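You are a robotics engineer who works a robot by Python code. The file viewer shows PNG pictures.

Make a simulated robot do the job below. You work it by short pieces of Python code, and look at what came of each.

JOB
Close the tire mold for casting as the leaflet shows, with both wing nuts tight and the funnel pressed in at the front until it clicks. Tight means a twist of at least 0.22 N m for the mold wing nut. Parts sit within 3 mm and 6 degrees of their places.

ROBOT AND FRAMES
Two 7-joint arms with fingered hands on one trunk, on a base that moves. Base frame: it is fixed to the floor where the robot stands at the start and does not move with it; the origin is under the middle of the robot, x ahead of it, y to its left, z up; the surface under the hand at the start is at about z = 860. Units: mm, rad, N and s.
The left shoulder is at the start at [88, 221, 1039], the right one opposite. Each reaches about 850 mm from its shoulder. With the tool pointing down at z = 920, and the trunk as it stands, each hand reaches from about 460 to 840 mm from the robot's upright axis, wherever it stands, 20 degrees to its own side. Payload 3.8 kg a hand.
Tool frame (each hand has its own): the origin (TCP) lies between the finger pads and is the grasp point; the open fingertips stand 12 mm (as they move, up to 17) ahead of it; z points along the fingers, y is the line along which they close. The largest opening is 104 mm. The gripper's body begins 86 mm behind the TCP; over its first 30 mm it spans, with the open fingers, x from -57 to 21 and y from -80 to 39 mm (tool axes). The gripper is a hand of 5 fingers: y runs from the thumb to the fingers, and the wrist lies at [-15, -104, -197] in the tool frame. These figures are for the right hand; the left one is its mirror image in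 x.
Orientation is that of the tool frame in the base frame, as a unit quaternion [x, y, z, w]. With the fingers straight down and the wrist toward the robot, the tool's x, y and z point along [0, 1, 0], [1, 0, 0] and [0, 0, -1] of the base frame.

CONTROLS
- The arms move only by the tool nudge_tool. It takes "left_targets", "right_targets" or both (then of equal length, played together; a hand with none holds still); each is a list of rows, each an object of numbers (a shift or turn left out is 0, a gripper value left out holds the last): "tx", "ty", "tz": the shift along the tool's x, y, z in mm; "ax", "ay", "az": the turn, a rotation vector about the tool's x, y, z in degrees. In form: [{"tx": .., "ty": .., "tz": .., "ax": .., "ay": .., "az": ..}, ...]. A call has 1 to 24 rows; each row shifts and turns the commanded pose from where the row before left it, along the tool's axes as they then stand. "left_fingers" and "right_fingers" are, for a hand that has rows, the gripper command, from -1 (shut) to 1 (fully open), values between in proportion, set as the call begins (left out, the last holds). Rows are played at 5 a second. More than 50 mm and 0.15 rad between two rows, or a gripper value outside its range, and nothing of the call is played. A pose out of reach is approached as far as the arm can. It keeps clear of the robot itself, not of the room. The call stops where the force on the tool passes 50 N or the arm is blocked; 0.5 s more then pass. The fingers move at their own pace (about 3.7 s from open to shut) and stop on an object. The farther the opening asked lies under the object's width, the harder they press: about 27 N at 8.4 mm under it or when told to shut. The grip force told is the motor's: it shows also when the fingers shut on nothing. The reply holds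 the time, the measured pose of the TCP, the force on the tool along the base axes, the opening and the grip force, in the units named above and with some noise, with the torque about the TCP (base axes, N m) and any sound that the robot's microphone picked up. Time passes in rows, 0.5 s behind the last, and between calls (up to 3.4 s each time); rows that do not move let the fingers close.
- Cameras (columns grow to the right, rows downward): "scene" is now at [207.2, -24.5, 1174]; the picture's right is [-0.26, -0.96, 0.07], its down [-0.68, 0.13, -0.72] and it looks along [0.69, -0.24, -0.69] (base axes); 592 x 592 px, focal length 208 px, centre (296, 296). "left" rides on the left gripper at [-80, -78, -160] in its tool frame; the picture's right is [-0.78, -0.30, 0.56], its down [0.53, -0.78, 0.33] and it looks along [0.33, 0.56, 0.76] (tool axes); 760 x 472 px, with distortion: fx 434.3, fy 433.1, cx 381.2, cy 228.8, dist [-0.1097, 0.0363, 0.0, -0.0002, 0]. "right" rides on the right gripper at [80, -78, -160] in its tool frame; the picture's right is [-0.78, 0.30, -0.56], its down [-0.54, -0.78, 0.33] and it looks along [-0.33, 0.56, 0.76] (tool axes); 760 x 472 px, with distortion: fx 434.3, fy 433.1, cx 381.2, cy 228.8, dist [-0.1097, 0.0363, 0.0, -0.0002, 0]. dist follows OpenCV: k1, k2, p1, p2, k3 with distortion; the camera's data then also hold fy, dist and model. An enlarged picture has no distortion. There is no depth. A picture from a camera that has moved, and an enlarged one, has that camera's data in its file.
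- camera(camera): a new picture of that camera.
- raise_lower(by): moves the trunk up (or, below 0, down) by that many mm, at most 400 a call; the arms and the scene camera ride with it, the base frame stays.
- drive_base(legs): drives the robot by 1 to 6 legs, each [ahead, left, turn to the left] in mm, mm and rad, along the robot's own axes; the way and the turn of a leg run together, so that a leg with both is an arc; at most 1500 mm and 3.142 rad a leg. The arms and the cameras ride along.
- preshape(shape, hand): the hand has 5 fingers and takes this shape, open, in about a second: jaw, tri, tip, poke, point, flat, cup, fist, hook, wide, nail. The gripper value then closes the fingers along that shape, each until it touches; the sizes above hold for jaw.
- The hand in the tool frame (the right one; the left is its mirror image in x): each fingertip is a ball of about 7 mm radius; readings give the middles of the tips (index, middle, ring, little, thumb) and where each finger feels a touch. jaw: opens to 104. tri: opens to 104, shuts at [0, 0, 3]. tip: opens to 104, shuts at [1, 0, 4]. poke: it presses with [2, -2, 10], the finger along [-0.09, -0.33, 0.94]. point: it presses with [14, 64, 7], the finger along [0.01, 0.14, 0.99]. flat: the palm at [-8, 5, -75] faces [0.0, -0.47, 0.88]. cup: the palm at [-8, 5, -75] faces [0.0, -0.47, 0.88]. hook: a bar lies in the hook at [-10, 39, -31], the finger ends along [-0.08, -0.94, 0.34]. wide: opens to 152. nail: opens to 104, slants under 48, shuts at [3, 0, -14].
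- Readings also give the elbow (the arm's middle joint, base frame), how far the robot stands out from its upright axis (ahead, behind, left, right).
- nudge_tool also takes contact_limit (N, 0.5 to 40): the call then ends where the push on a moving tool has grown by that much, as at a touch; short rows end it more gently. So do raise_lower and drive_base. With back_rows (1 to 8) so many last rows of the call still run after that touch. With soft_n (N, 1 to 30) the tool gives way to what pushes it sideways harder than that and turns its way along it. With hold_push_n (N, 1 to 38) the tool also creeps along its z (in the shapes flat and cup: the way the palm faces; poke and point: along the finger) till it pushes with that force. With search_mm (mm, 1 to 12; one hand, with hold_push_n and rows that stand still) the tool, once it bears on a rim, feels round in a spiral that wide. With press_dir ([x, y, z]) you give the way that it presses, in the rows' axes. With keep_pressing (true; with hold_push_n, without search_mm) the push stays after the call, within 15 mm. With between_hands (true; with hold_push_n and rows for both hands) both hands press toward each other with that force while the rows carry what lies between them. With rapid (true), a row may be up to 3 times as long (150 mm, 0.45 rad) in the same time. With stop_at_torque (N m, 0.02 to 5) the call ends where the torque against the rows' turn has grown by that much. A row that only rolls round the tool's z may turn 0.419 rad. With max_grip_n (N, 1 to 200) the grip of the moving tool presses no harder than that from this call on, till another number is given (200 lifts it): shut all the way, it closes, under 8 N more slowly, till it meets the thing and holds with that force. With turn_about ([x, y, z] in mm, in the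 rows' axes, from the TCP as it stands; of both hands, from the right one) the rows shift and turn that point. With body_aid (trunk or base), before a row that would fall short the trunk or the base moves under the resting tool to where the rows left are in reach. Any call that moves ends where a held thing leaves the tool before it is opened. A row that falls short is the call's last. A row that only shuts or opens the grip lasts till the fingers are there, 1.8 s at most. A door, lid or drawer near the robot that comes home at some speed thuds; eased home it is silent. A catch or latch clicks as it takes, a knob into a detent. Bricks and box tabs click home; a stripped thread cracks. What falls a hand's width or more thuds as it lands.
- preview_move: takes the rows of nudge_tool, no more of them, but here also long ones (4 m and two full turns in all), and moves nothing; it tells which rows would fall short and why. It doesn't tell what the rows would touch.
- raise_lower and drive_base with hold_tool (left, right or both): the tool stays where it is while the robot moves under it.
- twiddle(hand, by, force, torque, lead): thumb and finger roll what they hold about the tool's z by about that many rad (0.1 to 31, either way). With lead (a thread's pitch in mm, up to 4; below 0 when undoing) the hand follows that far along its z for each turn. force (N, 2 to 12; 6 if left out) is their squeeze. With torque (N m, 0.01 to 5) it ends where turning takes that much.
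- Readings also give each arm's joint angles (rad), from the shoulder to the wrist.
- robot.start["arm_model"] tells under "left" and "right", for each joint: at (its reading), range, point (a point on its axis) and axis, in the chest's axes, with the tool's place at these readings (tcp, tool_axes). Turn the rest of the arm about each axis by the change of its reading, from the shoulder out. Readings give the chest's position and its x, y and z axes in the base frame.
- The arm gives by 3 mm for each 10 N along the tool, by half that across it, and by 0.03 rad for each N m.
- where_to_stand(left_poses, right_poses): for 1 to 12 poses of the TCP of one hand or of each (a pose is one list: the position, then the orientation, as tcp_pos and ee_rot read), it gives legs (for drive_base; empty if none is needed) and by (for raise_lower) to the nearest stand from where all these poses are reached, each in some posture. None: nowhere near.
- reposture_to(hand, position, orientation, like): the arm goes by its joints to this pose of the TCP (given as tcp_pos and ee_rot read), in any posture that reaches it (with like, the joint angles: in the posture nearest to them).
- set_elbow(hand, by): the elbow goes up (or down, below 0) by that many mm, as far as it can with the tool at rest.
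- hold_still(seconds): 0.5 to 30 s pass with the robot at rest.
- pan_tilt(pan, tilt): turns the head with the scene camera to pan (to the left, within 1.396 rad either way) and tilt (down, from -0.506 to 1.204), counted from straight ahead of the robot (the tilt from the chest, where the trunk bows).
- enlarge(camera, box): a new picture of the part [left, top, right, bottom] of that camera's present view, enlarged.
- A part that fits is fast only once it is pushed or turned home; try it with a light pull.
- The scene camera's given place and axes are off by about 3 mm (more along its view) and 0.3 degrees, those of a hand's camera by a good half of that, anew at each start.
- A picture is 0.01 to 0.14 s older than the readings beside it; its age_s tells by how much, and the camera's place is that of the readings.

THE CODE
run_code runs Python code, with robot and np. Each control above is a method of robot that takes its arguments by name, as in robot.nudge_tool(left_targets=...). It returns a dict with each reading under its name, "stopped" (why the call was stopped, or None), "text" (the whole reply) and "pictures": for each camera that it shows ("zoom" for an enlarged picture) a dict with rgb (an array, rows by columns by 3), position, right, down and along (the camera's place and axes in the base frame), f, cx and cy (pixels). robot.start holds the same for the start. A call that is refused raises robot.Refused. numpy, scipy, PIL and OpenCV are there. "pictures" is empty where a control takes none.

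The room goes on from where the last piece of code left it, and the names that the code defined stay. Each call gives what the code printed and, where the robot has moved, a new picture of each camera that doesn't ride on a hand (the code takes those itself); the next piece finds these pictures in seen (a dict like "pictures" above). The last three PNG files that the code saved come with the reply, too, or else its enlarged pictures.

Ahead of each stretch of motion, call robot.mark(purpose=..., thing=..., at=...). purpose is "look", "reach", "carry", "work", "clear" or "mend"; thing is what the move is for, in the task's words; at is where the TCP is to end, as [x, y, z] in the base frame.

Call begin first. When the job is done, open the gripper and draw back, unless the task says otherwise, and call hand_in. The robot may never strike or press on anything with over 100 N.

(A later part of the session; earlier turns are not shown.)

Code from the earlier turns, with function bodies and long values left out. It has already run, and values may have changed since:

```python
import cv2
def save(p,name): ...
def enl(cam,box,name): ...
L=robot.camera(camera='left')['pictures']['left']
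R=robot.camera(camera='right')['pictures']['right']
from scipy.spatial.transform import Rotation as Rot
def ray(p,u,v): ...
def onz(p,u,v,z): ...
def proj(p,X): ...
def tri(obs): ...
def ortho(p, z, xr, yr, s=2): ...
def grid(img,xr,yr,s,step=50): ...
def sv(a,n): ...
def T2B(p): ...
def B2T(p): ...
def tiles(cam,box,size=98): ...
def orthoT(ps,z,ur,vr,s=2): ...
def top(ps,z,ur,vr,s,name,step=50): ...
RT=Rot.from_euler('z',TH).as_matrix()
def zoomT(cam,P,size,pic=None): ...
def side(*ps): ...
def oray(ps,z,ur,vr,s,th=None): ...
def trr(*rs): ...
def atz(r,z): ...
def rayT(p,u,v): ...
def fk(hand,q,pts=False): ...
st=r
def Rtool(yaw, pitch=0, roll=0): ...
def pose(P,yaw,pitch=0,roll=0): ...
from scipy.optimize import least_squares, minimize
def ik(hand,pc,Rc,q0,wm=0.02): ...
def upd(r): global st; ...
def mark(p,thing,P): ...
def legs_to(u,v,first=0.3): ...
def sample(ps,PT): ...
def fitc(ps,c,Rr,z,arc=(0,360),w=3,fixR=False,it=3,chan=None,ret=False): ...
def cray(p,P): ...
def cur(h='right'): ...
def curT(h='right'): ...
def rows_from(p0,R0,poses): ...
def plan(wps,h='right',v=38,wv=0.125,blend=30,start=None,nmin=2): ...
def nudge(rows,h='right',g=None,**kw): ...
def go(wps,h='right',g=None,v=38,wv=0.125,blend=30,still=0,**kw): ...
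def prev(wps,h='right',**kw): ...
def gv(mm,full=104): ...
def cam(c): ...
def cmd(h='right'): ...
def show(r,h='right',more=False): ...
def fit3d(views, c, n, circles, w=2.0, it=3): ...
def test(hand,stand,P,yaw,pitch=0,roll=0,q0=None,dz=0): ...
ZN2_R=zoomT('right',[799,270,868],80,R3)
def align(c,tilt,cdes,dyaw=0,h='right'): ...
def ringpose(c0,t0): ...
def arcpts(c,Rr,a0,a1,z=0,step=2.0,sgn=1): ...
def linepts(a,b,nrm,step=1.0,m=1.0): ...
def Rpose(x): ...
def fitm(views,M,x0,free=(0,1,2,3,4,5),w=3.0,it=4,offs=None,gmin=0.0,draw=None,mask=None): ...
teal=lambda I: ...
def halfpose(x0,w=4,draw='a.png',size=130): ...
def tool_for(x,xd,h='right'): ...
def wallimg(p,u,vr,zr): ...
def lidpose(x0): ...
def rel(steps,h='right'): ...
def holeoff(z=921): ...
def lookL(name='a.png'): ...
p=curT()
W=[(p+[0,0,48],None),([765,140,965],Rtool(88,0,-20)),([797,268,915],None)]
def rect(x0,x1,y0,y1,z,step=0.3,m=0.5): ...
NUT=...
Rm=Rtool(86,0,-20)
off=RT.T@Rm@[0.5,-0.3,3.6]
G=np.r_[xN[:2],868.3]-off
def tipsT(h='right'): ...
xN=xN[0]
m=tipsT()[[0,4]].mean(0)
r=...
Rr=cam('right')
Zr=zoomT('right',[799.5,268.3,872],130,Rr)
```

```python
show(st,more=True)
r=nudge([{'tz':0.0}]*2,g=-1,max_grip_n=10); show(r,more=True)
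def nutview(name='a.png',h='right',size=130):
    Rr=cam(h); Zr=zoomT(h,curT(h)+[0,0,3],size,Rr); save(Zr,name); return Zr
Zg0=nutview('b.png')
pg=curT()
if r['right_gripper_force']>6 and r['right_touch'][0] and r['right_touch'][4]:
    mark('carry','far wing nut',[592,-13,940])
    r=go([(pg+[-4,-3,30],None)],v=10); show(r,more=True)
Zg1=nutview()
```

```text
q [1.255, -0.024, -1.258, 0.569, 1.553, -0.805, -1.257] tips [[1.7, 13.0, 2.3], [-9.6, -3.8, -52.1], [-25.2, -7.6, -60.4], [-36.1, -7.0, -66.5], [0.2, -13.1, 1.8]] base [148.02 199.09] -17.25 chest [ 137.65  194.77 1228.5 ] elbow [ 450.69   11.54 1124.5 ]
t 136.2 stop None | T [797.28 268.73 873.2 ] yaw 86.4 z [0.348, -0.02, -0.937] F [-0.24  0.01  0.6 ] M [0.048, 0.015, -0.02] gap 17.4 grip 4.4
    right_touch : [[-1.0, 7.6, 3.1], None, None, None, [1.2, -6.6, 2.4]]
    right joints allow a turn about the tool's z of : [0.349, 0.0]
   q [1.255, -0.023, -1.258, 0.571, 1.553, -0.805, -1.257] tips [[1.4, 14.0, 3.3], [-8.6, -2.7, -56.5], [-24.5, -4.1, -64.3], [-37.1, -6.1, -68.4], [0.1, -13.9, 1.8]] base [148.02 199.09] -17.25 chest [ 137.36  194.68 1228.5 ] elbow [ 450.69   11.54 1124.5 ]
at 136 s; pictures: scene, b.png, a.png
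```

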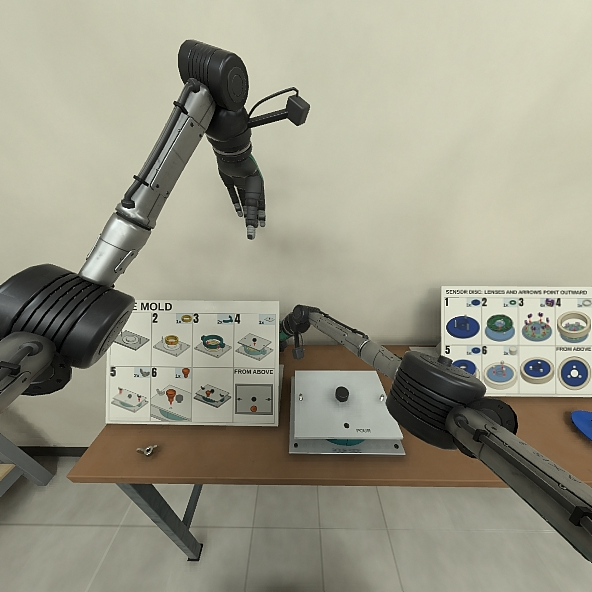

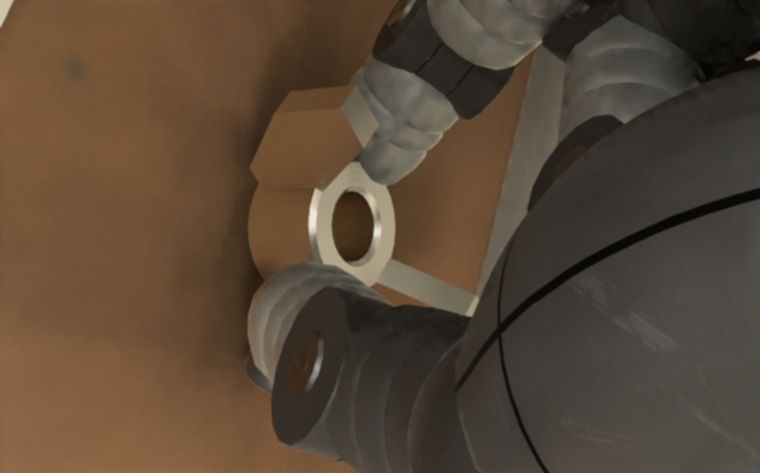

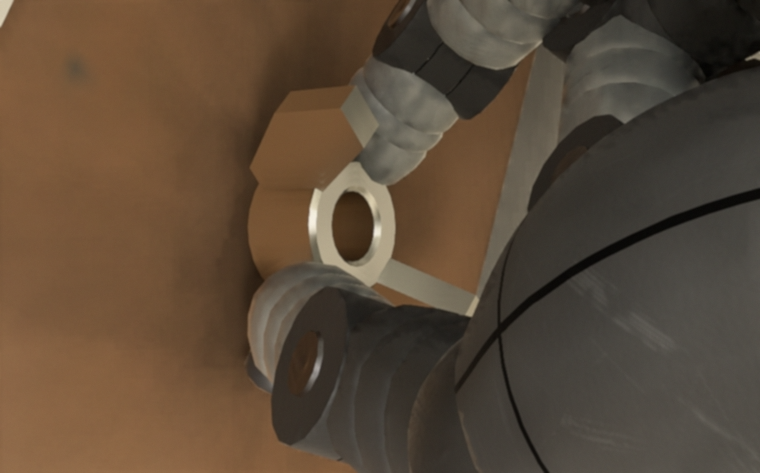

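```python
def nutfit(Z,x0,M=None,free=(0,1,2,3,4,5),w=2.5,draw=None,offs=None):
    return fitm(Z if isinstance(Z,list) else [Z],NUT if M is None else M,x0,free=free,w=w,gmin=5,it=5,draw=draw,offs=offs)
xg=nutfit(Zg0,[797.5,268.7,873,0,0,-17],free=(0,1,5),draw='b.png'); print(xg); xg=xg[0]
pg=curT(); Rg=cur()[1]
mark('carry','far wing nut',[592,-13,940])
r=go([(pg+[-4,-3,30],None)],v=10); show(r,more=True)
Zg1=nutview()
```

```text
(array([796.74, 269.6 , 873.  ,   0.  ,   0.  , -19.42]), 0.66, 243)
t 137.6 stop None | T [792.48 264.75 901.9 ] yaw 86.4 z [0.348, -0.02, -0.937] F [-0.63  0.32 -0.6 ] M [0.003, -0.01, -0.01] gap 16.1 grip 4.3
    right_touch : [[0.5, 7.7, 4.1], None, None, None, [0.9, -7.8, 2.2]]
    right joints allow a turn about the tool's z of : [2.269, -0.175]
   q [1.281, 0.065, -1.271, 0.74, 1.508, -0.84, -1.131] tips [[0.7, 14.3, 4.1], [-8.2, -2.7, -56.1], [-24.5, -4.1, -64.3], [-37.1, -6.1, -68.4], [0.1, -13.9, 1.8]] base [148.02 199.09] -17.25 chest [ 137.56  194.74 1228.5 ] elbow [ 457.58  -13.88 1133.7 ]
at 138 s; pictures: scene, b.png, a.png
```

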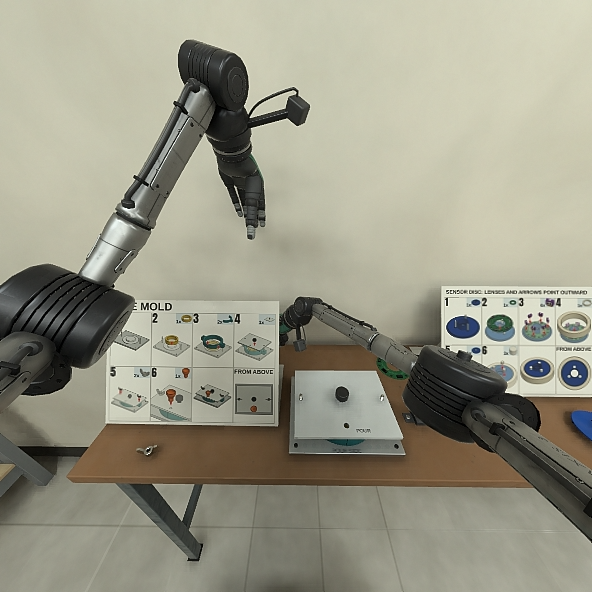

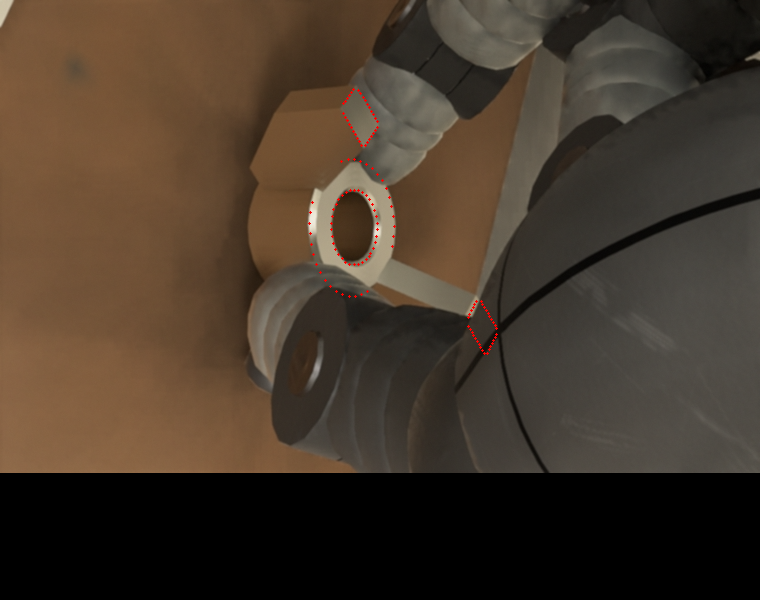

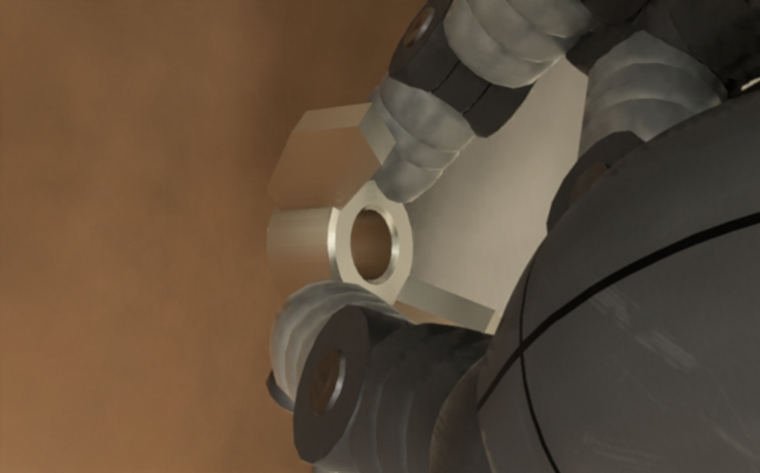

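```python
def to_tool(x,p,Rm):
    Rt=RT.T@Rm; return Rt.T@(np.array(x[:3])-p), Rt.T@Rpose(x)
def x_from(c,Ro):
    n=Ro[:,2]; ax=np.cross([0,0,1.],n); s=np.linalg.norm(ax); rv=ax*(np.arcsin(s)/s if s>1e-9 else 1); Z=Rot.from_rotvec(rv).as_matrix().T@Ro
    return np.r_[c,np.degrees(rv[:2]),np.degrees(np.arctan2(Z[1,0],Z[0,0]))]
def from_tool(ih,h='right'):
    Rt=RT.T@cur(h)[1]; return x_from(curT(h)+Rt@ih[0],Rt@ih[1])
IH=to_tool(xg,pg,Rg); print(IH[0])
xn=from_tool(IH); print(xn,nutfit(Zg1,xn,free=(0,1,3,4,5)))
a=zoomT('scene',[592,-9,920],36); sR=fitc(a,[591.8,-9.8],3.0,928,w=0.9,fixR=True); print(sR)
xd=np.array([592.6,-13.2,947,0,0,xn[5]+60]); P,Rm=tool_for(xn,xd)
p=curT()
W=[([775,150,950],None),(P+[25,0,35],Rm),(P,Rm)]
rows,poses=plan(W,v=30,wv=0.12,blend=35)
def turn_poses(p0,R0,c,dang,n,dz=0):
    c=T2B(c); out=[]
    for k in range(1,n+1):
        D=Rot.from_euler('z',dang*k/n,degrees=True).as_matrix(); out.append((c+D@(p0-c)+[0,0,dz*k/n],D@R0))
    return out
pp=poses[2::3]+[poses[-1]]+turn_poses(*poses[-1],xd[:3],-220,11)
print(len(pp),robot.preview_move(right_targets=rows_from(*cur(),pp))['text'])
r=go(W,v=30,wv=0.12,blend=35); show(r,more=True)
Zr=nutview(); Zs=zoomT('scene',[592,-9,935],40); save(Zs,'b.png')
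print(from_tool(IH))
```

```text
[ 0.63  0.83 -0.02]
[791.94 265.62 901.7    0.    -0.   -19.42] (array([791.83, 264.94, 901.7 ,  -4.38,   4.67, -15.73]), 0.47, 213)
(array([591.95,  -9.75, 928.  ]), 3.0, 0.85, 180)
17 every row is in reach
right fingertips at the last pose, as now bent (base frame): [[559.0, -207.0, 943.0], [572.0, -190.0, 1003.0], [559.0, -188.0, 1016.0], [549.0, -186.0, 1025.0], [559.0, -179.0, 946.0]]
t 141.2 stop None | T [594.72 -11.38 948.4 ] yaw 146.2 z [0.192, 0.291, -0.937] F [ 0.56 -0.76 -0.5 ] M [0.035, 0.022, -0.01] gap 17.3 grip 4.9
    right_touch : [[0.0, 7.6, 3.0], None, None, None, [0.6, -7.9, 1.9]]
    right joints allow a turn about the tool's z of : [1.745, -1.222]
   q [1.11, 0.972, -1.101, 1.538, 2.011, -1.604, -2.147] tips [[2.0, 12.7, 3.3], [-7.9, -3.0, -58.9], [-25.0, -4.7, -65.6], [-36.9, -5.2, -70.6], [-0.4, -13.7, 2.2]] base [148.02 199.09] -17.25 chest [ 137.78  194.7  1228.  ] elbow [ 352.13 -249.81 1145.  ]
[593.7  -11.41 948.2    0.02  -0.03  40.44]
at 141 s; pictures: scene, a.png, b.png
```

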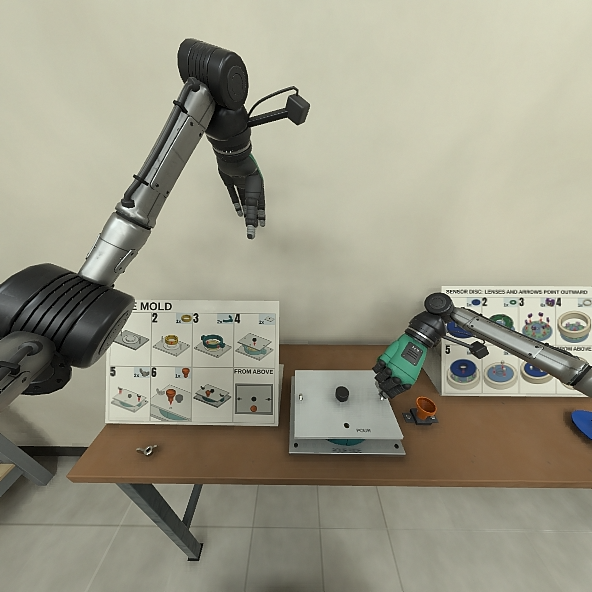

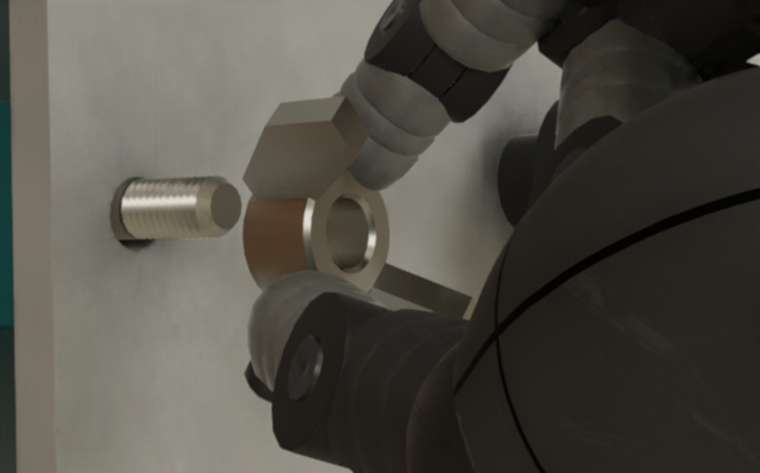

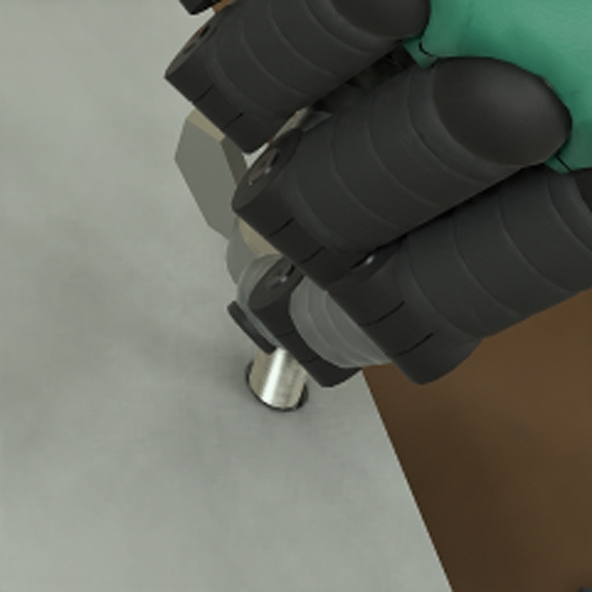

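```python
s=fitc(Zr,atz(rayT(Zr,226,206),928.5),3.0,928.5,w=0.6,fixR=True); print('stud',s, 'hole',atz(rayT(Zr,131,211),913.5))
xn=from_tool(IH); a=nutfit(Zr,xn,free=(0,1,5),draw='a.png'); print(a); xn=a[0]
def wire(x,of=0):
    W_=np.array([[8,0],[14.2,10.2],[20.3,10.2],[20.3,0],[11,-11],[8,-11]])
    out=[]
    for sx in (1,-1):
        for y in (2,-2): out.append(np.c_[W_[:,0]*sx,np.full(6,y),W_[:,1]])
    out+= [arcpts([0,0],8.4,0,360,z=z,step=1)[:,:3] for z in (-0.5,-12)]
    return [o@Rpose(x).T+x[:3]+of for o in out]
def drawl(p,polys):
    im=p['rgb'].copy()
    for P_ in polys: cv2.polylines(im,[proj(p,T2B(P_)).round().astype(np.int32)],False,(255,0,0),1,cv2.LINE_AA)
    return im
sv(drawl(Zr,wire(xn)),'a.png'); sv(drawl(Zs,wire(xn,sR[0]-s[0])),'b.png')
```

```text
stud (array([590.57, -13.99, 928.5 ]), 3.0, 1.0, 180) hole [590.66 -16.68 913.5 ]
(array([594.38, -12.85, 948.2 ,   0.02,  -0.03,  35.74]), 0.59, 227)
at 141 s; pictures: a.png, b.png
```

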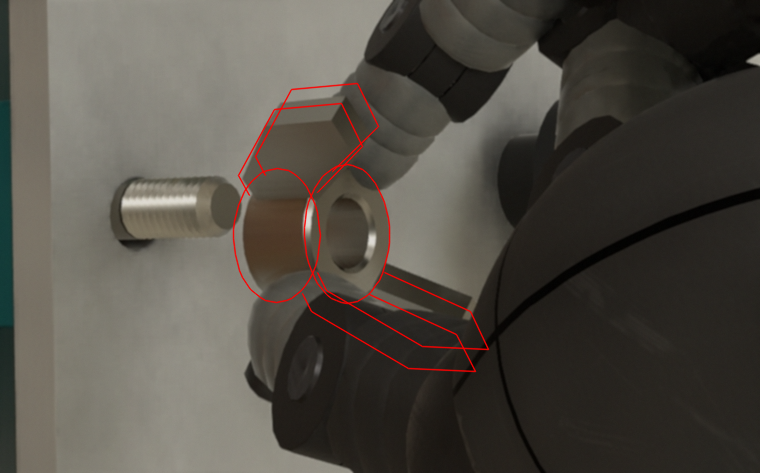

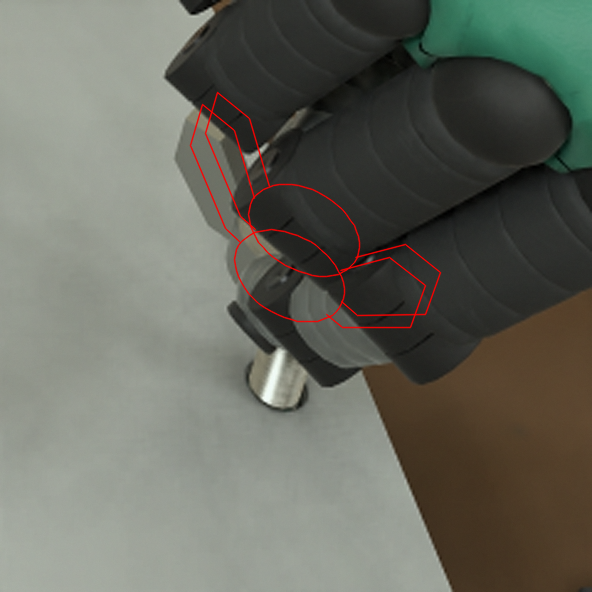

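```python
x0=nutfit(ZN2_R,[798,268,873,0,0,-13],free=(0,1,5),w=1.5)[0]; print(x0)
def onface(p,x,px,y):
    o,d=rayT(p,*px); ol=(o-x[:3])@Rpose(x); dl=d@Rpose(x); return ol+dl*(y-ol[1])/dl[1]
print([onface(ZN2_R,x0,q,-2.03) for q in [(302,243),(340,225),(292,296),(330,318),(362,262),(537,137),(504,152)]])
sv(cv2.resize(np.clip(drawl(ZN2_R,wire(x0))[80:380,230:600]*1.5,0,255).astype(np.uint8),None,fx=2.5,fy=2.5,interpolation=cv2.INTER_CUBIC),'a.png')
Rr=cam('right'); Zr=zoomT('right',[593,-13,942],90,Rr); save(Zr,'b.png'); Zs=zoomT('scene',[597,-2,942],22); save(Zs,'c.png')
```

```text
[797.99 267.8  873.     0.     0.   -13.53]
[array([-19.92,  -2.03,  10.08]), array([-13.97,  -2.03,  10.29]), array([-19.83,  -2.03,  -0.04]), array([-12.09,  -2.03,  -8.89]), array([-8.47, -2.03,  0.31]), array([19.73, -2.03, 10.3 ]), array([13.76, -2.03, 10.25])]
at 141 s; pictures: a.png, b.png, c.png
```

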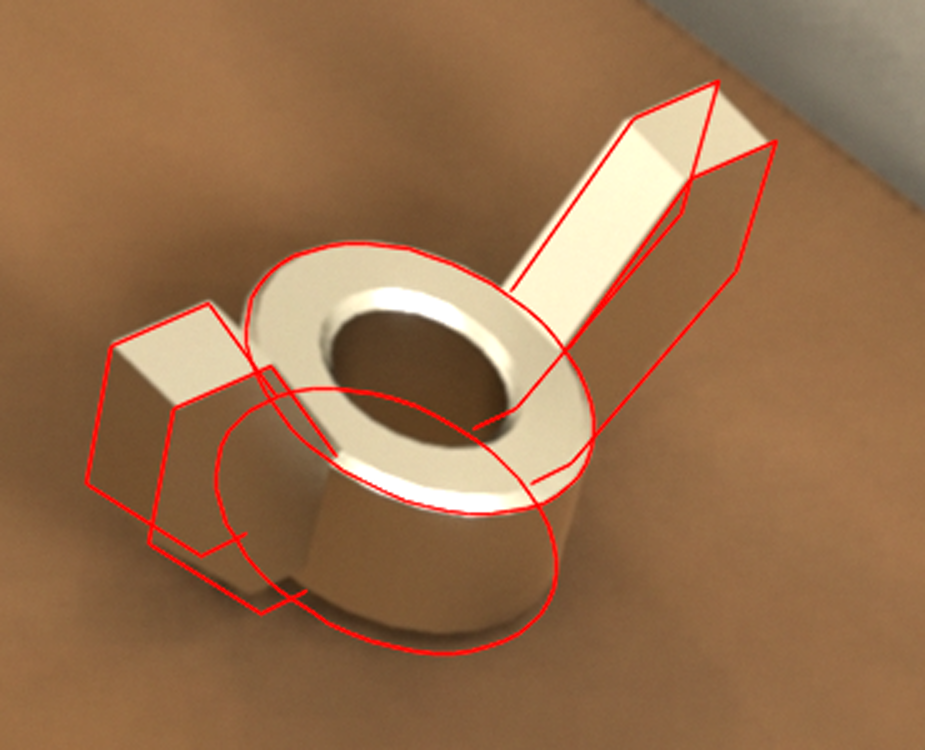

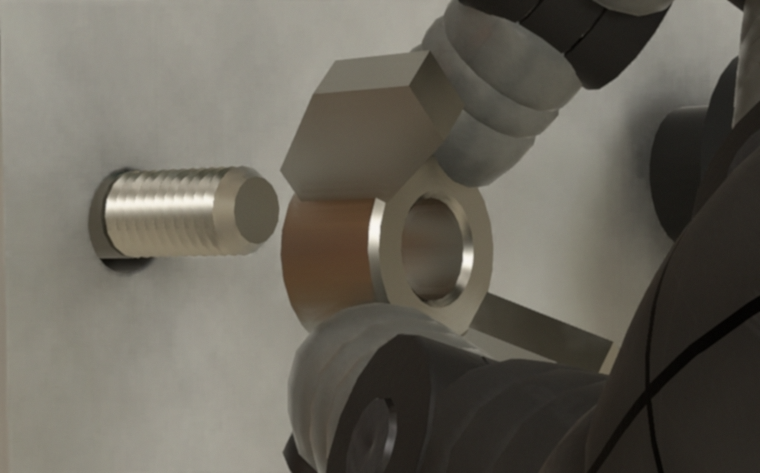

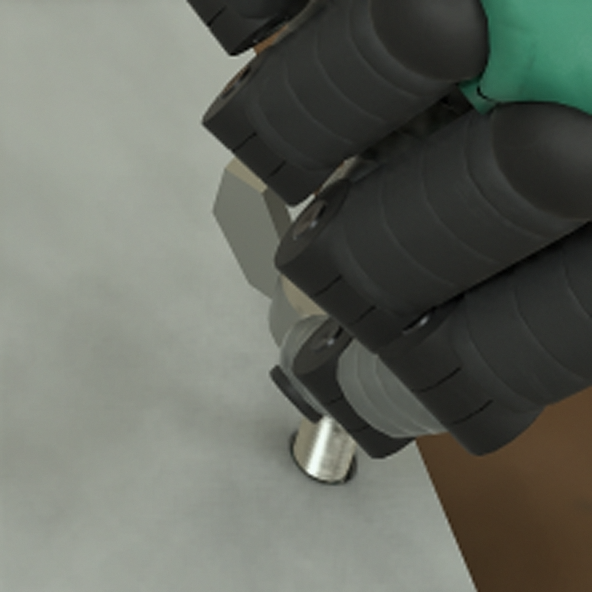

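```python
NUT[:,:3]/=1.016
def wire(x,of=0):
    W_=np.array([[8.2,0],[14,10.1],[20,10.1],[20,0],[12,-9],[8,-9]])
    out=[]
    for sx in (1,-1):
        for y in (2,-2): out.append(np.c_[W_[:,0]*sx,np.full(6,y),W_[:,1]])
    out+= [arcpts([0,0],8.3,0,360,z=z,step=1)[:,:3] for z in (-0.5,-10.5)]
    return [o@Rpose(x).T+x[:3]+of for o in out]
def pnp(obs,x0,prior=None):
    def f(x):
        out=[]
        for p,of,pts in obs:
            P=np.array([q[0] for q in pts],float)@Rpose(x).T+x[:3]+of; uv=np.array([q[1] for q in pts],float)
            sc=np.linalg.norm(T2B(x[:3])-p['position'])/p['f']; out.append(((proj(p,T2B(P))-uv)*sc).ravel())
        return np.concatenate(out)
    s=least_squares(f,x0,loss='soft_l1',f_scale=0.3); return s.x,np.abs(f(s.x)).mean()
s=fitc(Zr,atz(rayT(Zr,256,210),928.5),3.0,928.5,w=0.6,fixR=True); hh=fitc(Zr,s[0],4.7,913.5,arc=(190,350),w=2,fixR=True,chan=[1,1,1]); print('stud',s,'hole',hh)
oR=[((-20,-2,10.1),(409,87)),((-20,2,10.1),(429,50)),((-14,-2,10.1),(443,139)),((-14,2,10.1),(463,102)),((-20,-2,0),(314,94)),((-20,2,0),(335,60)),((-12,-2,-9),(279,168)),((0,0,0),(437,251)),((14,2,10.1),(612,343))]
oS=[((20,2,10.1),(225,168)),((20,2,0),(212,207)),((14,2,10.1),(263,195)),((12,2,-9),(250,282))]
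print(pnp([(Zr,0,oR)],xn))
xn2=pnp([(Zr,0,oR),(Zs,sR[0]-s[0],oS)],xn); print(xn2); xn2=xn2[0]
print('bottom',xn2[:3]+Rpose(xn2)@[0,0,-11])
sv(side(drawl(Zr,wire(xn2)),drawl(Zs,wire(xn2,sR[0]-s[0]))[:473]),'a.png')
```

```text
stud (array([590.55, -13.98, 928.5 ]), 3.0, 0.98, 180) hole (array([591.07, -15.93, 913.5 ]), 4.7, 1.0, 80)
(array([594.42, -11.7 , 947.16,   0.23,  -0.77,  42.03]), np.float64(0.08347314975306964))
(array([594.49, -11.42, 946.91,  -0.25,  -1.36,  41.91]), np.float64(0.12603485093145925))
bottom [594.75 -11.46 935.92]
at 141 s; pictures: a.png
```

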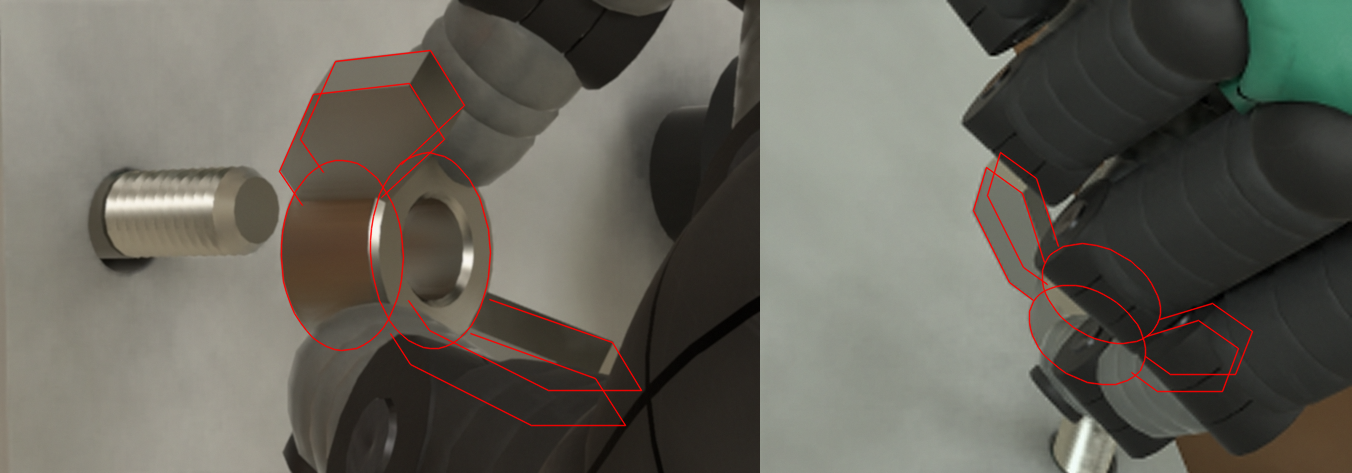

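```python
xn2[3:5]=[0,-1]; IH=to_tool(xn2,curT(),cur()[1]); print(IH[0])
r=nudge(rel([[-2,-1.3,-1.5,0,0.4,0],[-4.1,-2.7,-4,0,0.8,0],[-4.1,-2.7,-4,0,0.8,0]]))
def studcheck(c0,h='right',name='a.png'):
    Rr=cam(h); Zr=zoomT(h,np.r_[c0[:2],937],90,Rr); xn=from_tool(IH,h)
    d=B2T(Rr['position'])[:2]-c0[:2]; a0=np.degrees(np.arctan2(d[1],d[0]))
    hh=fitc(Zr,c0,4.7,913.5,arc=(a0-80,a0+80),w=2.5,fixR=True,chan=[1,1,1]); print('hole',hh,'nut',xn,'bottom',xn[:3]+Rpose(xn)@[0,0,-11])
    sv(drawl(Zr,wire(xn)),name); return hh[0],xn,Zr
hh,xn,Zr=studcheck(np.array([591,-15.9]))
```

```text
[0.67 0.17 1.34]
t 141.9 stop None | T [588.98 -13.77 944.4 ] yaw 146.2 z [0.177, 0.292, -0.94] F [ 0.38 -0.51 -1.1 ] M [0.006, -0.019, 0.0] gap 16.4 grip 4.9
    right_touch : [[-0.6, 8.9, 3.5], None, None, None, [0.6, -7.6, 2.6]]
    right joints allow a turn about the tool's z of : [1.745, -1.222]
hole (array([592.11, -15.34, 913.5 ]), 4.7, 1.0, 80) nut [588.72 -13.81 942.92   0.05  -0.09  41.9 ] bottom [588.74 -13.8  931.92]
at 142 s; pictures: scene, a.png
```

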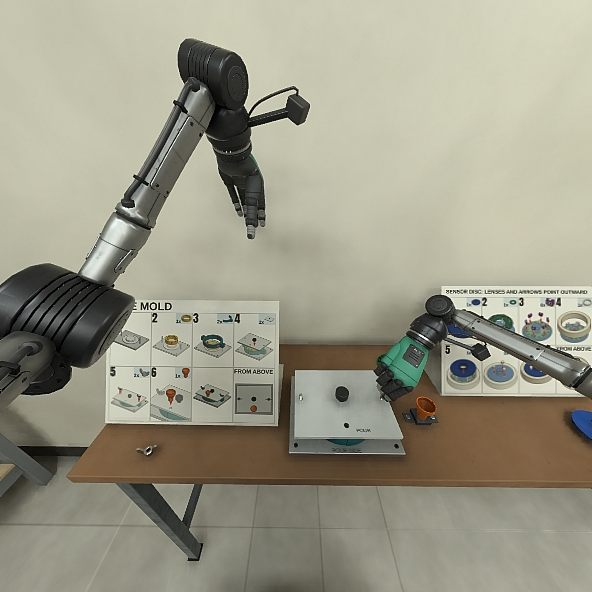

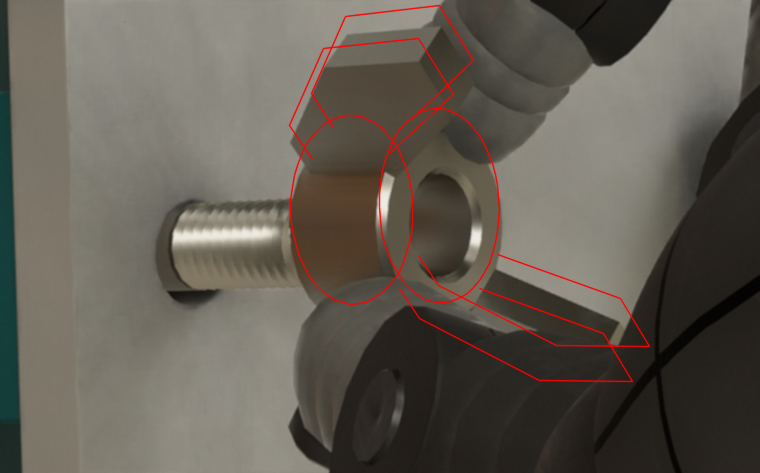

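```python
oR=[((-20,-2,10.1),(419,62)),((-20,2,10.1),(439,26)),((-14,-2,10.1),(453,114)),((-14,2,10.1),(473,78)),((-20,-2,0),(324,68)),((-20,2,0),(345,35)),((-12,-2,-9),(289,143)),((0,0,0),(446,226)),((14,2,10.1),(620,321))]
xn3=pnp([(Zr,0,oR)],xn); print(xn3); xn3=xn3[0]
def camT(p): return B2T(p['position']),RT.T@np.array([p['right'],p['down'],p['along']]).T
def tool_from_cam(p,h='right'):
    p0=R if h=='right' else L; s0=LOG0
    o0,C0=camT(p0); t0=B2T(s0[h+'_tcp_pos']); Rt0=RT.T@Rot.from_quat(s0[h+'_ee_rot']).as_matrix()
    o,C1=camT(p); Rt=C1@C0.T@Rt0
    return o-Rt@np.array([80 if h=='right' else -80,-78,-160.]),Rt
LOG0=robot.start
print(tool_from_cam(Zr)[0],curT(),B2T(cmd()))
print('nut bottom - hole',xn3[:3]+Rpose(xn3)@[0,0,-11]-hh)
```

```text
(array([590.44, -14.47, 943.33,   0.33,   0.27,  41.61]), np.float64(0.07681227351363004))
[589.81 -15.28 943.54] [588.98 -13.77 944.4 ] [590.28 -13.74 944.16]
nut bottom - hole [-1.72  0.93 18.83]
at 142 s; pictures: scene
```

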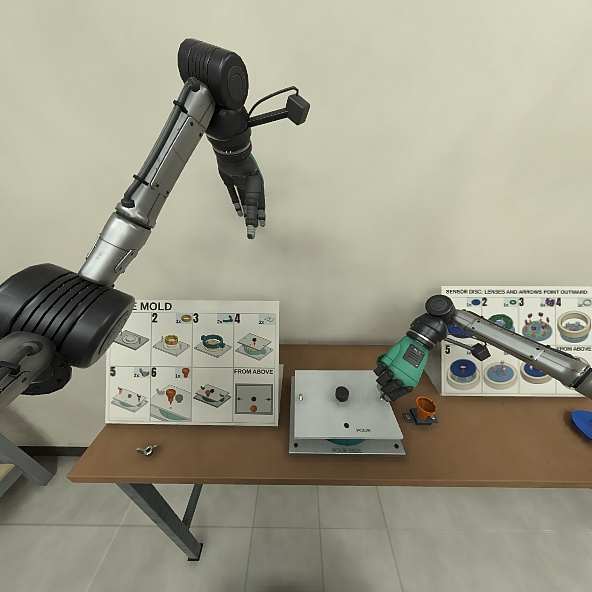

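```python
tp,Rt=tool_from_cam(Zr); IH=(Rt.T@(xn3[:3]-tp),Rt.T@Rpose(xn3)); print(IH[0])
def studcheck(c0,h='right',name='a.png',zc=932):
    Rr=cam(h); Zr=zoomT(h,np.r_[c0[:2],zc],100,Rr); tp,Rt=tool_from_cam(Zr,h); xn=x_from(tp+Rt@IH[0],Rt@IH[1])
    d=B2T(Rr['position'])[:2]-c0[:2]; a0=np.degrees(np.arctan2(d[1],d[0]))
    try: hh=fitc(Zr,c0,4.7,913.5,arc=(a0-80,a0+80),w=2.5,fixR=True,chan=[1,1,1])
    except Exception as e: hh=[np.r_[c0[:2],913.5]]
    print('hole',hh,'nut',xn,'bottom',xn[:3]+Rpose(xn)@[0,0,-11])
    sv(drawl(Zr,wire(xn)),name); return hh[0],xn,Zr
r=nudge(rel([[0.8,0.3,-1],[1.1,0.4,-2.2],[1.1,0.4,-3.4],[1.1,0.4,-4.6],[1.1,0.4,-5.8],[1.1,0.4,-7],[1.1,0.4,-8]]),contact_limit=2.5)
hh,xn,Zr=studcheck(np.array([592,-15.3]))
```

```text
[-0.89 -0.07  0.54]
t 143.6 stop None | T [591.45 -13.91 936.7 ] yaw 146.2 z [0.176, 0.291, -0.941] F [-0.38 -0.44  0.2 ] M [-0.003, 0.01, -0.03] gap 15.8 grip 4.4
    right_touch : [[0.5, 7.8, 3.1], None, None, None, [-0.1, -7.6, 2.5]]
    right joints allow a turn about the tool's z of : [1.745, -1.222]
hole (array([591.71, -13.98, 913.5 ]), 4.7, 1.0, 80) nut [591.21 -12.71 935.13   0.42   0.29  41.47] bottom [591.15 -12.62 924.13]
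at 144 s; pictures: scene, a.png
```

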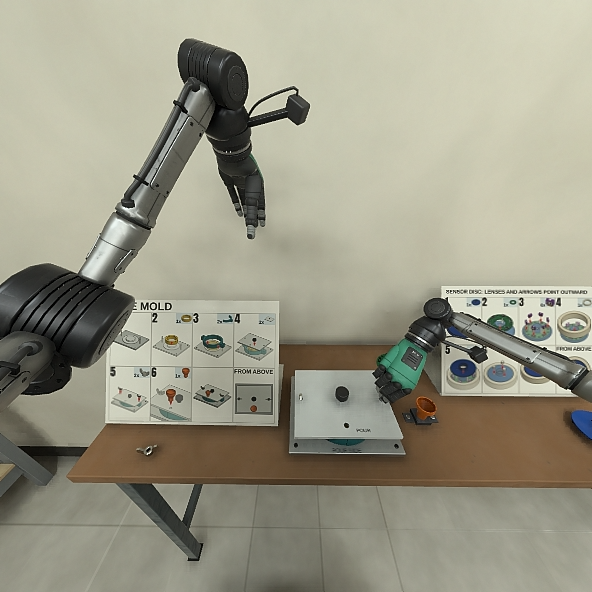

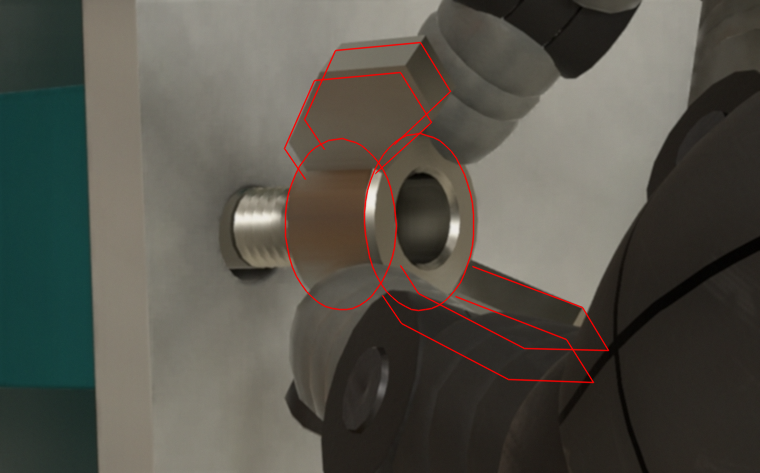

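```python
r=nudge(rel([[0.2,0,-k*1.0] for k in range(1,7)]),contact_limit=2.5)
hh,xn,Zr=studcheck(np.array([591.7,-14.5]))
```

```text
t 145.2 stop None | T [590.6  -13.24 929.3 ] yaw 146.2 z [0.176, 0.291, -0.941] F [-0.1 -1.3 -0.8] M [-0.031, 0.032, 0.0] gap 14.0 grip 4.8
    right_touch : [[0.0, 7.7, 4.0], None, None, None, [0.0, -8.5, 2.1]]
    right joints allow a turn about the tool's z of : [1.745, -1.222]
hole (array([592.81, -14.59, 913.5 ]), 4.7, 0.65, 78) nut [590.62 -13.75 931.3    0.45   0.46  41.61] bottom [590.53 -13.66 920.3 ]
at 145 s; pictures: scene, a.png
```

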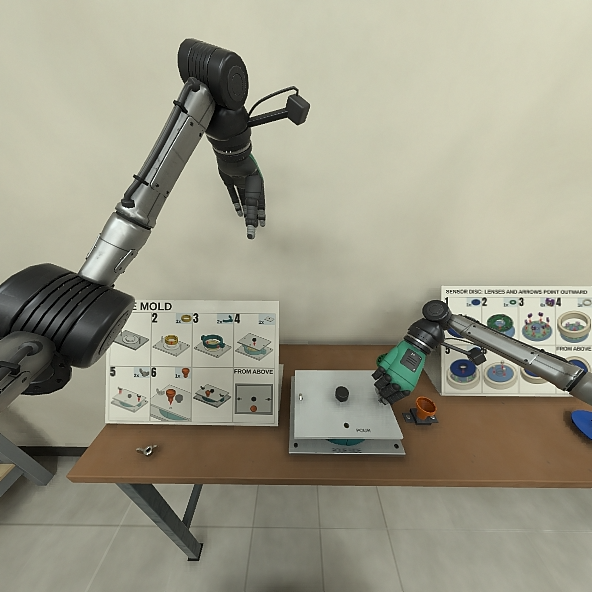

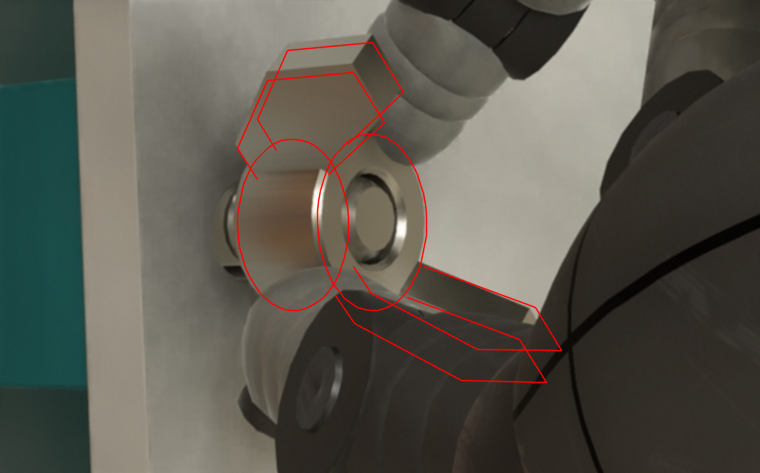

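```python
r=nudge(rel([[0.2,-0.3,-k*1.0] for k in range(1,6)]),contact_limit=2.5)
hh,xn,Zr=studcheck(np.array([591.7,-14.5]),zc=926)
```

```text
t 146.7 stop stopped in row 5 (right hand): the force on the tool changed by as much as was asked; the commanded pose now lies on the row's line, as far along as the tool got | T [591.64 -13.54 929.  ] yaw 146.2 z [0.18, 0.291, -0.94] F [-0.78  0.8   2.5 ] M [-0.006, -0.013, -0.03] gap 13.0 grip 6.3
    right_touch : [[1.0, 8.0, 4.0], None, None, None, [-0.3, -7.7, 3.6]]
    right joints allow a turn about the tool's z of : [1.745, -1.222]
    stopped in row 5 (right hand) : the force on the tool changed by as much as was asked; the commanded pose now lies on the row's line, as far along as the tool got
hole (array([591.94, -12.24, 913.5 ]), 4.7, 0.67, 75) nut [592.17 -13.87 929.35   0.41   0.27  41.5 ] bottom [592.11 -13.79 918.35]
at 147 s; pictures: scene, a.png
```

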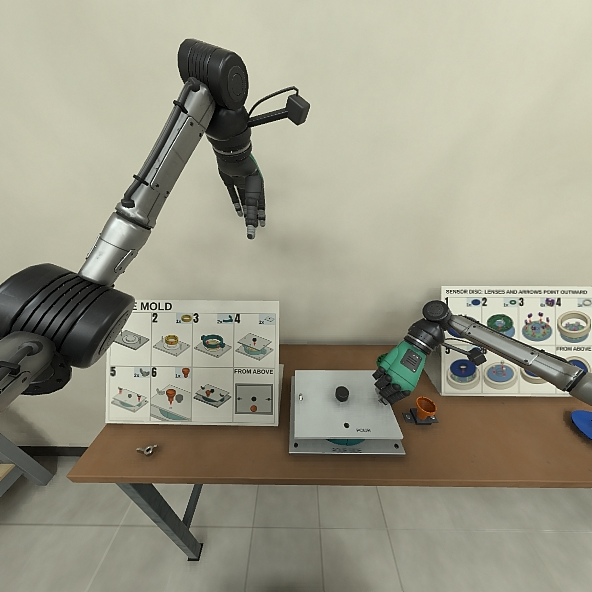

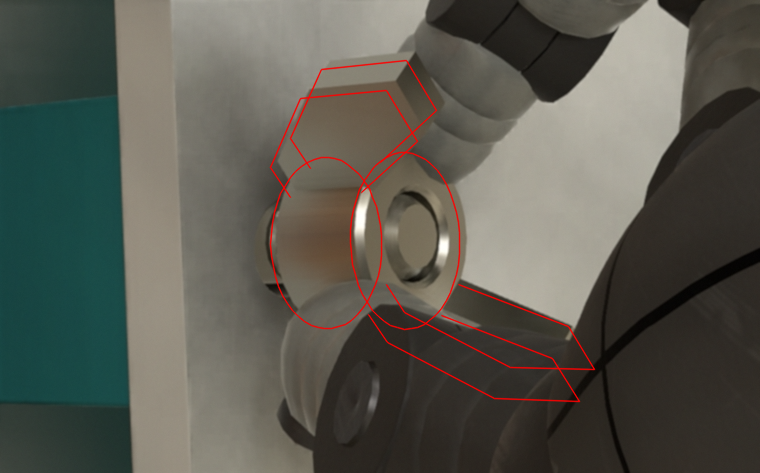

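```python
p0,R0=cur(); c=curT()+RT.T@R0@IH[0]
rows=rows_from(p0,R0,turn_poses(p0,R0,c,-180,22))
pd=[float(v) for v in R0.T@[0,0,-1.]]
mark('work','right wing nut',[592,-13.5,928])
r=nudge(rows,hold_push_n=2.5,press_dir=pd,stop_at_torque=0.15); show(r,more=True)
hh,xn,Zr=studcheck(np.array([591.7,-13.5]),zc=926)
save(zoomT('scene',[592,-9,925],36),'b.png')
```

```text
t 151.6 stop None | T [592.8  -10.95 928.7 ] yaw -33.9 z [-0.175, -0.295, -0.939] F [1.12 2.05 1.6 ] M [-0.016, -0.016, 0.02] gap 13.1 grip 10.2
    right_touch : [[0.9, 8.7, 4.0], None, None, None, [0.3, -8.7, 3.8]]
    right joints allow a turn about the tool's z of : [1.571, -4.363]
   q [1.054, 0.744, -1.26, 1.995, 0.487, -2.033, 1.471] tips [[2.2, 12.5, 3.3], [-8.6, -2.1, -59.4], [-26.4, -5.0, -65.4], [-36.8, -4.0, -70.7], [-1.0, -13.1, 2.9]] base [147.99 199.18] -17.25 chest [ 137.27  195.28 1227.1 ] elbow [ 382.98 -197.52 1102.9 ]
hole (array([590.64, -13.93, 913.5 ]), 4.7, 0.72, 71) nut [ 590.45  -13.62  927.9    -0.63   -0.37 -138.51] bottom [590.52 -13.74 916.9 ]
at 152 s; pictures: scene, a.png, b.png
```

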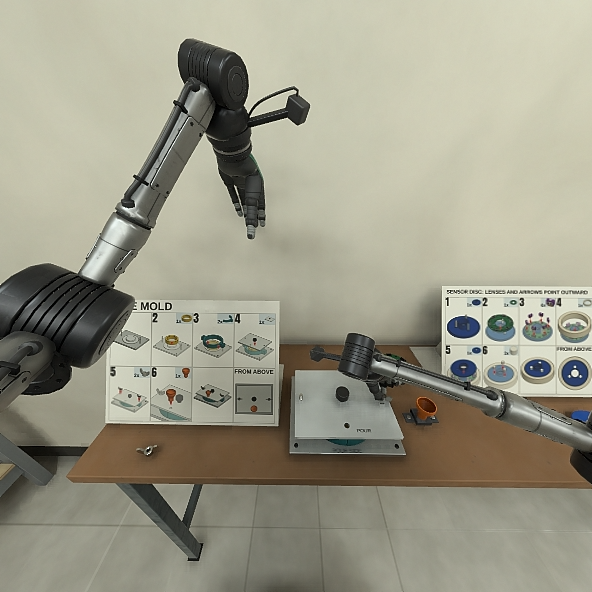

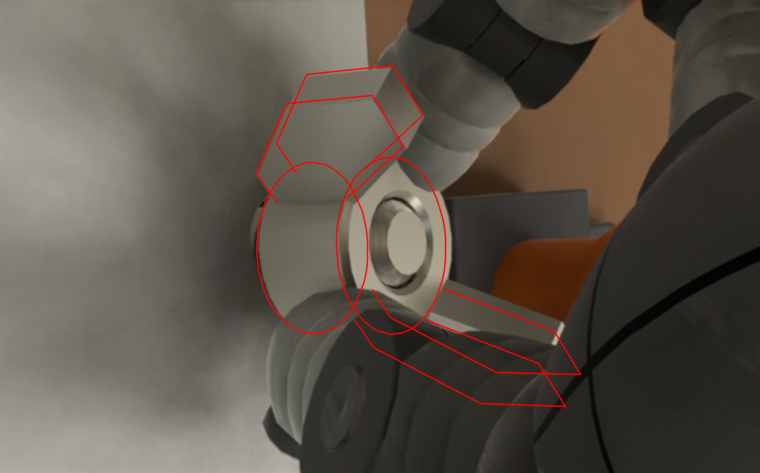

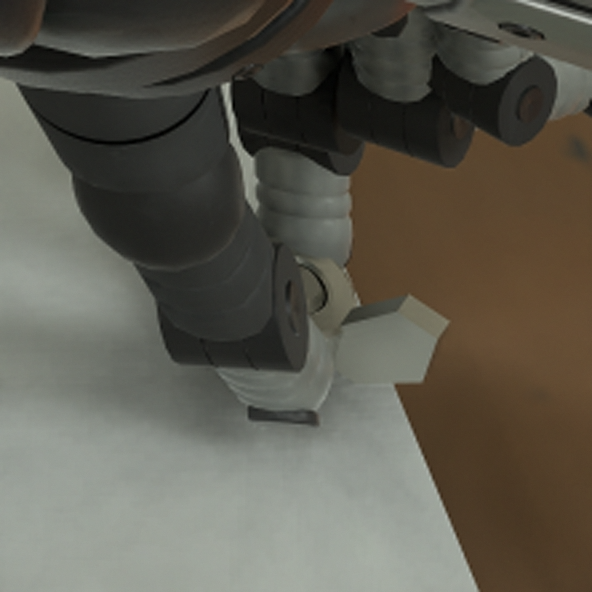

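```python
r=nudge(rel([[-0.4,-0.7,1.3],[-0.4,-0.7,2.6],[-0.4,-0.7,2.6],[-0.4,-0.7,2.6]]))
SR=np.array([591.9,-13.4,0]); SL=np.array([592.8,185.2,0])
Rm=Rtool(45)
mark('work','right wing nut',[580,-28,936])
p=curT()
r=go([(p+[0,0,2],Rtool(-34,0,-14)),(SR+[0,0,938],Rm)],g=gv(60),wv=0.14,blend=20,max_grip_n=200); show(r,more=True)
Rr=cam('right'); Zr=zoomT('right',SR+[0,0,928],120,Rr); Zs=zoomT('scene',[592,-9,925],36)
a=nutfit(Zr,[591.7,-13.6,927.9,0,0,41],free=(0,1,5)); print(a); b=nutfit(Zs,[592,-9.8,927.4,0,0,41],free=(0,1,5)); print(b)
sv(side(drawl(Zr,wire(a[0])),drawl(Zs,wire(b[0]))[60:533]),'a.png'); print(tipsT()[[0,4]])
```

```text
t 152.6 stop None | T [590.55 -11.47 930.2 ] yaw -34.0 z [-0.181, -0.296, -0.938] F [ 1.7   4.37 -1.01] M [0.013, -0.006, 0.05] gap 11.9 grip 10.0
    right_touch : [[0.2, 8.2, 4.3], None, None, None, [1.0, -8.9, 3.2]]
    right joints allow a turn about the tool's z of : [1.571, -4.363]
t 156.8 stop None | T [592.87 -13.77 936.7 ] yaw 45.1 z [0.0, 0.002, -1.0] F [ 0.82 -0.89  0.8 ] M [-0.025, 0.013, -0.01] gap 61.3 grip 0.0
    right joints allow a turn about the tool's z of : [2.618, -3.142]
   q [1.042, 1.318, -1.201, 2.07, 1.377, -0.81, -0.049] tips [[0.1, 37.4, 4.5], [-8.9, -4.0, -47.2], [-24.8, -7.2, -55.1], [-36.0, -8.0, -62.3], [-0.1, -38.0, 2.7]] base [148.02 199.09] -17.25 chest [ 138.47  194.51 1227.4 ] elbow [ 272.89 -299.11 1177.  ]
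(array([593.36, -13.32, 927.9 ,   0.  ,   0.  ,  41.34]), 0.75, 263)
(array([591.94,  -9.72, 927.4 ,   0.  ,   0.  ,  42.08]), 0.78, 263)
[[619.22  12.79 932.26]
 [566.11 -40.73 933.94]]
at 157 s; pictures: scene, a.png
```

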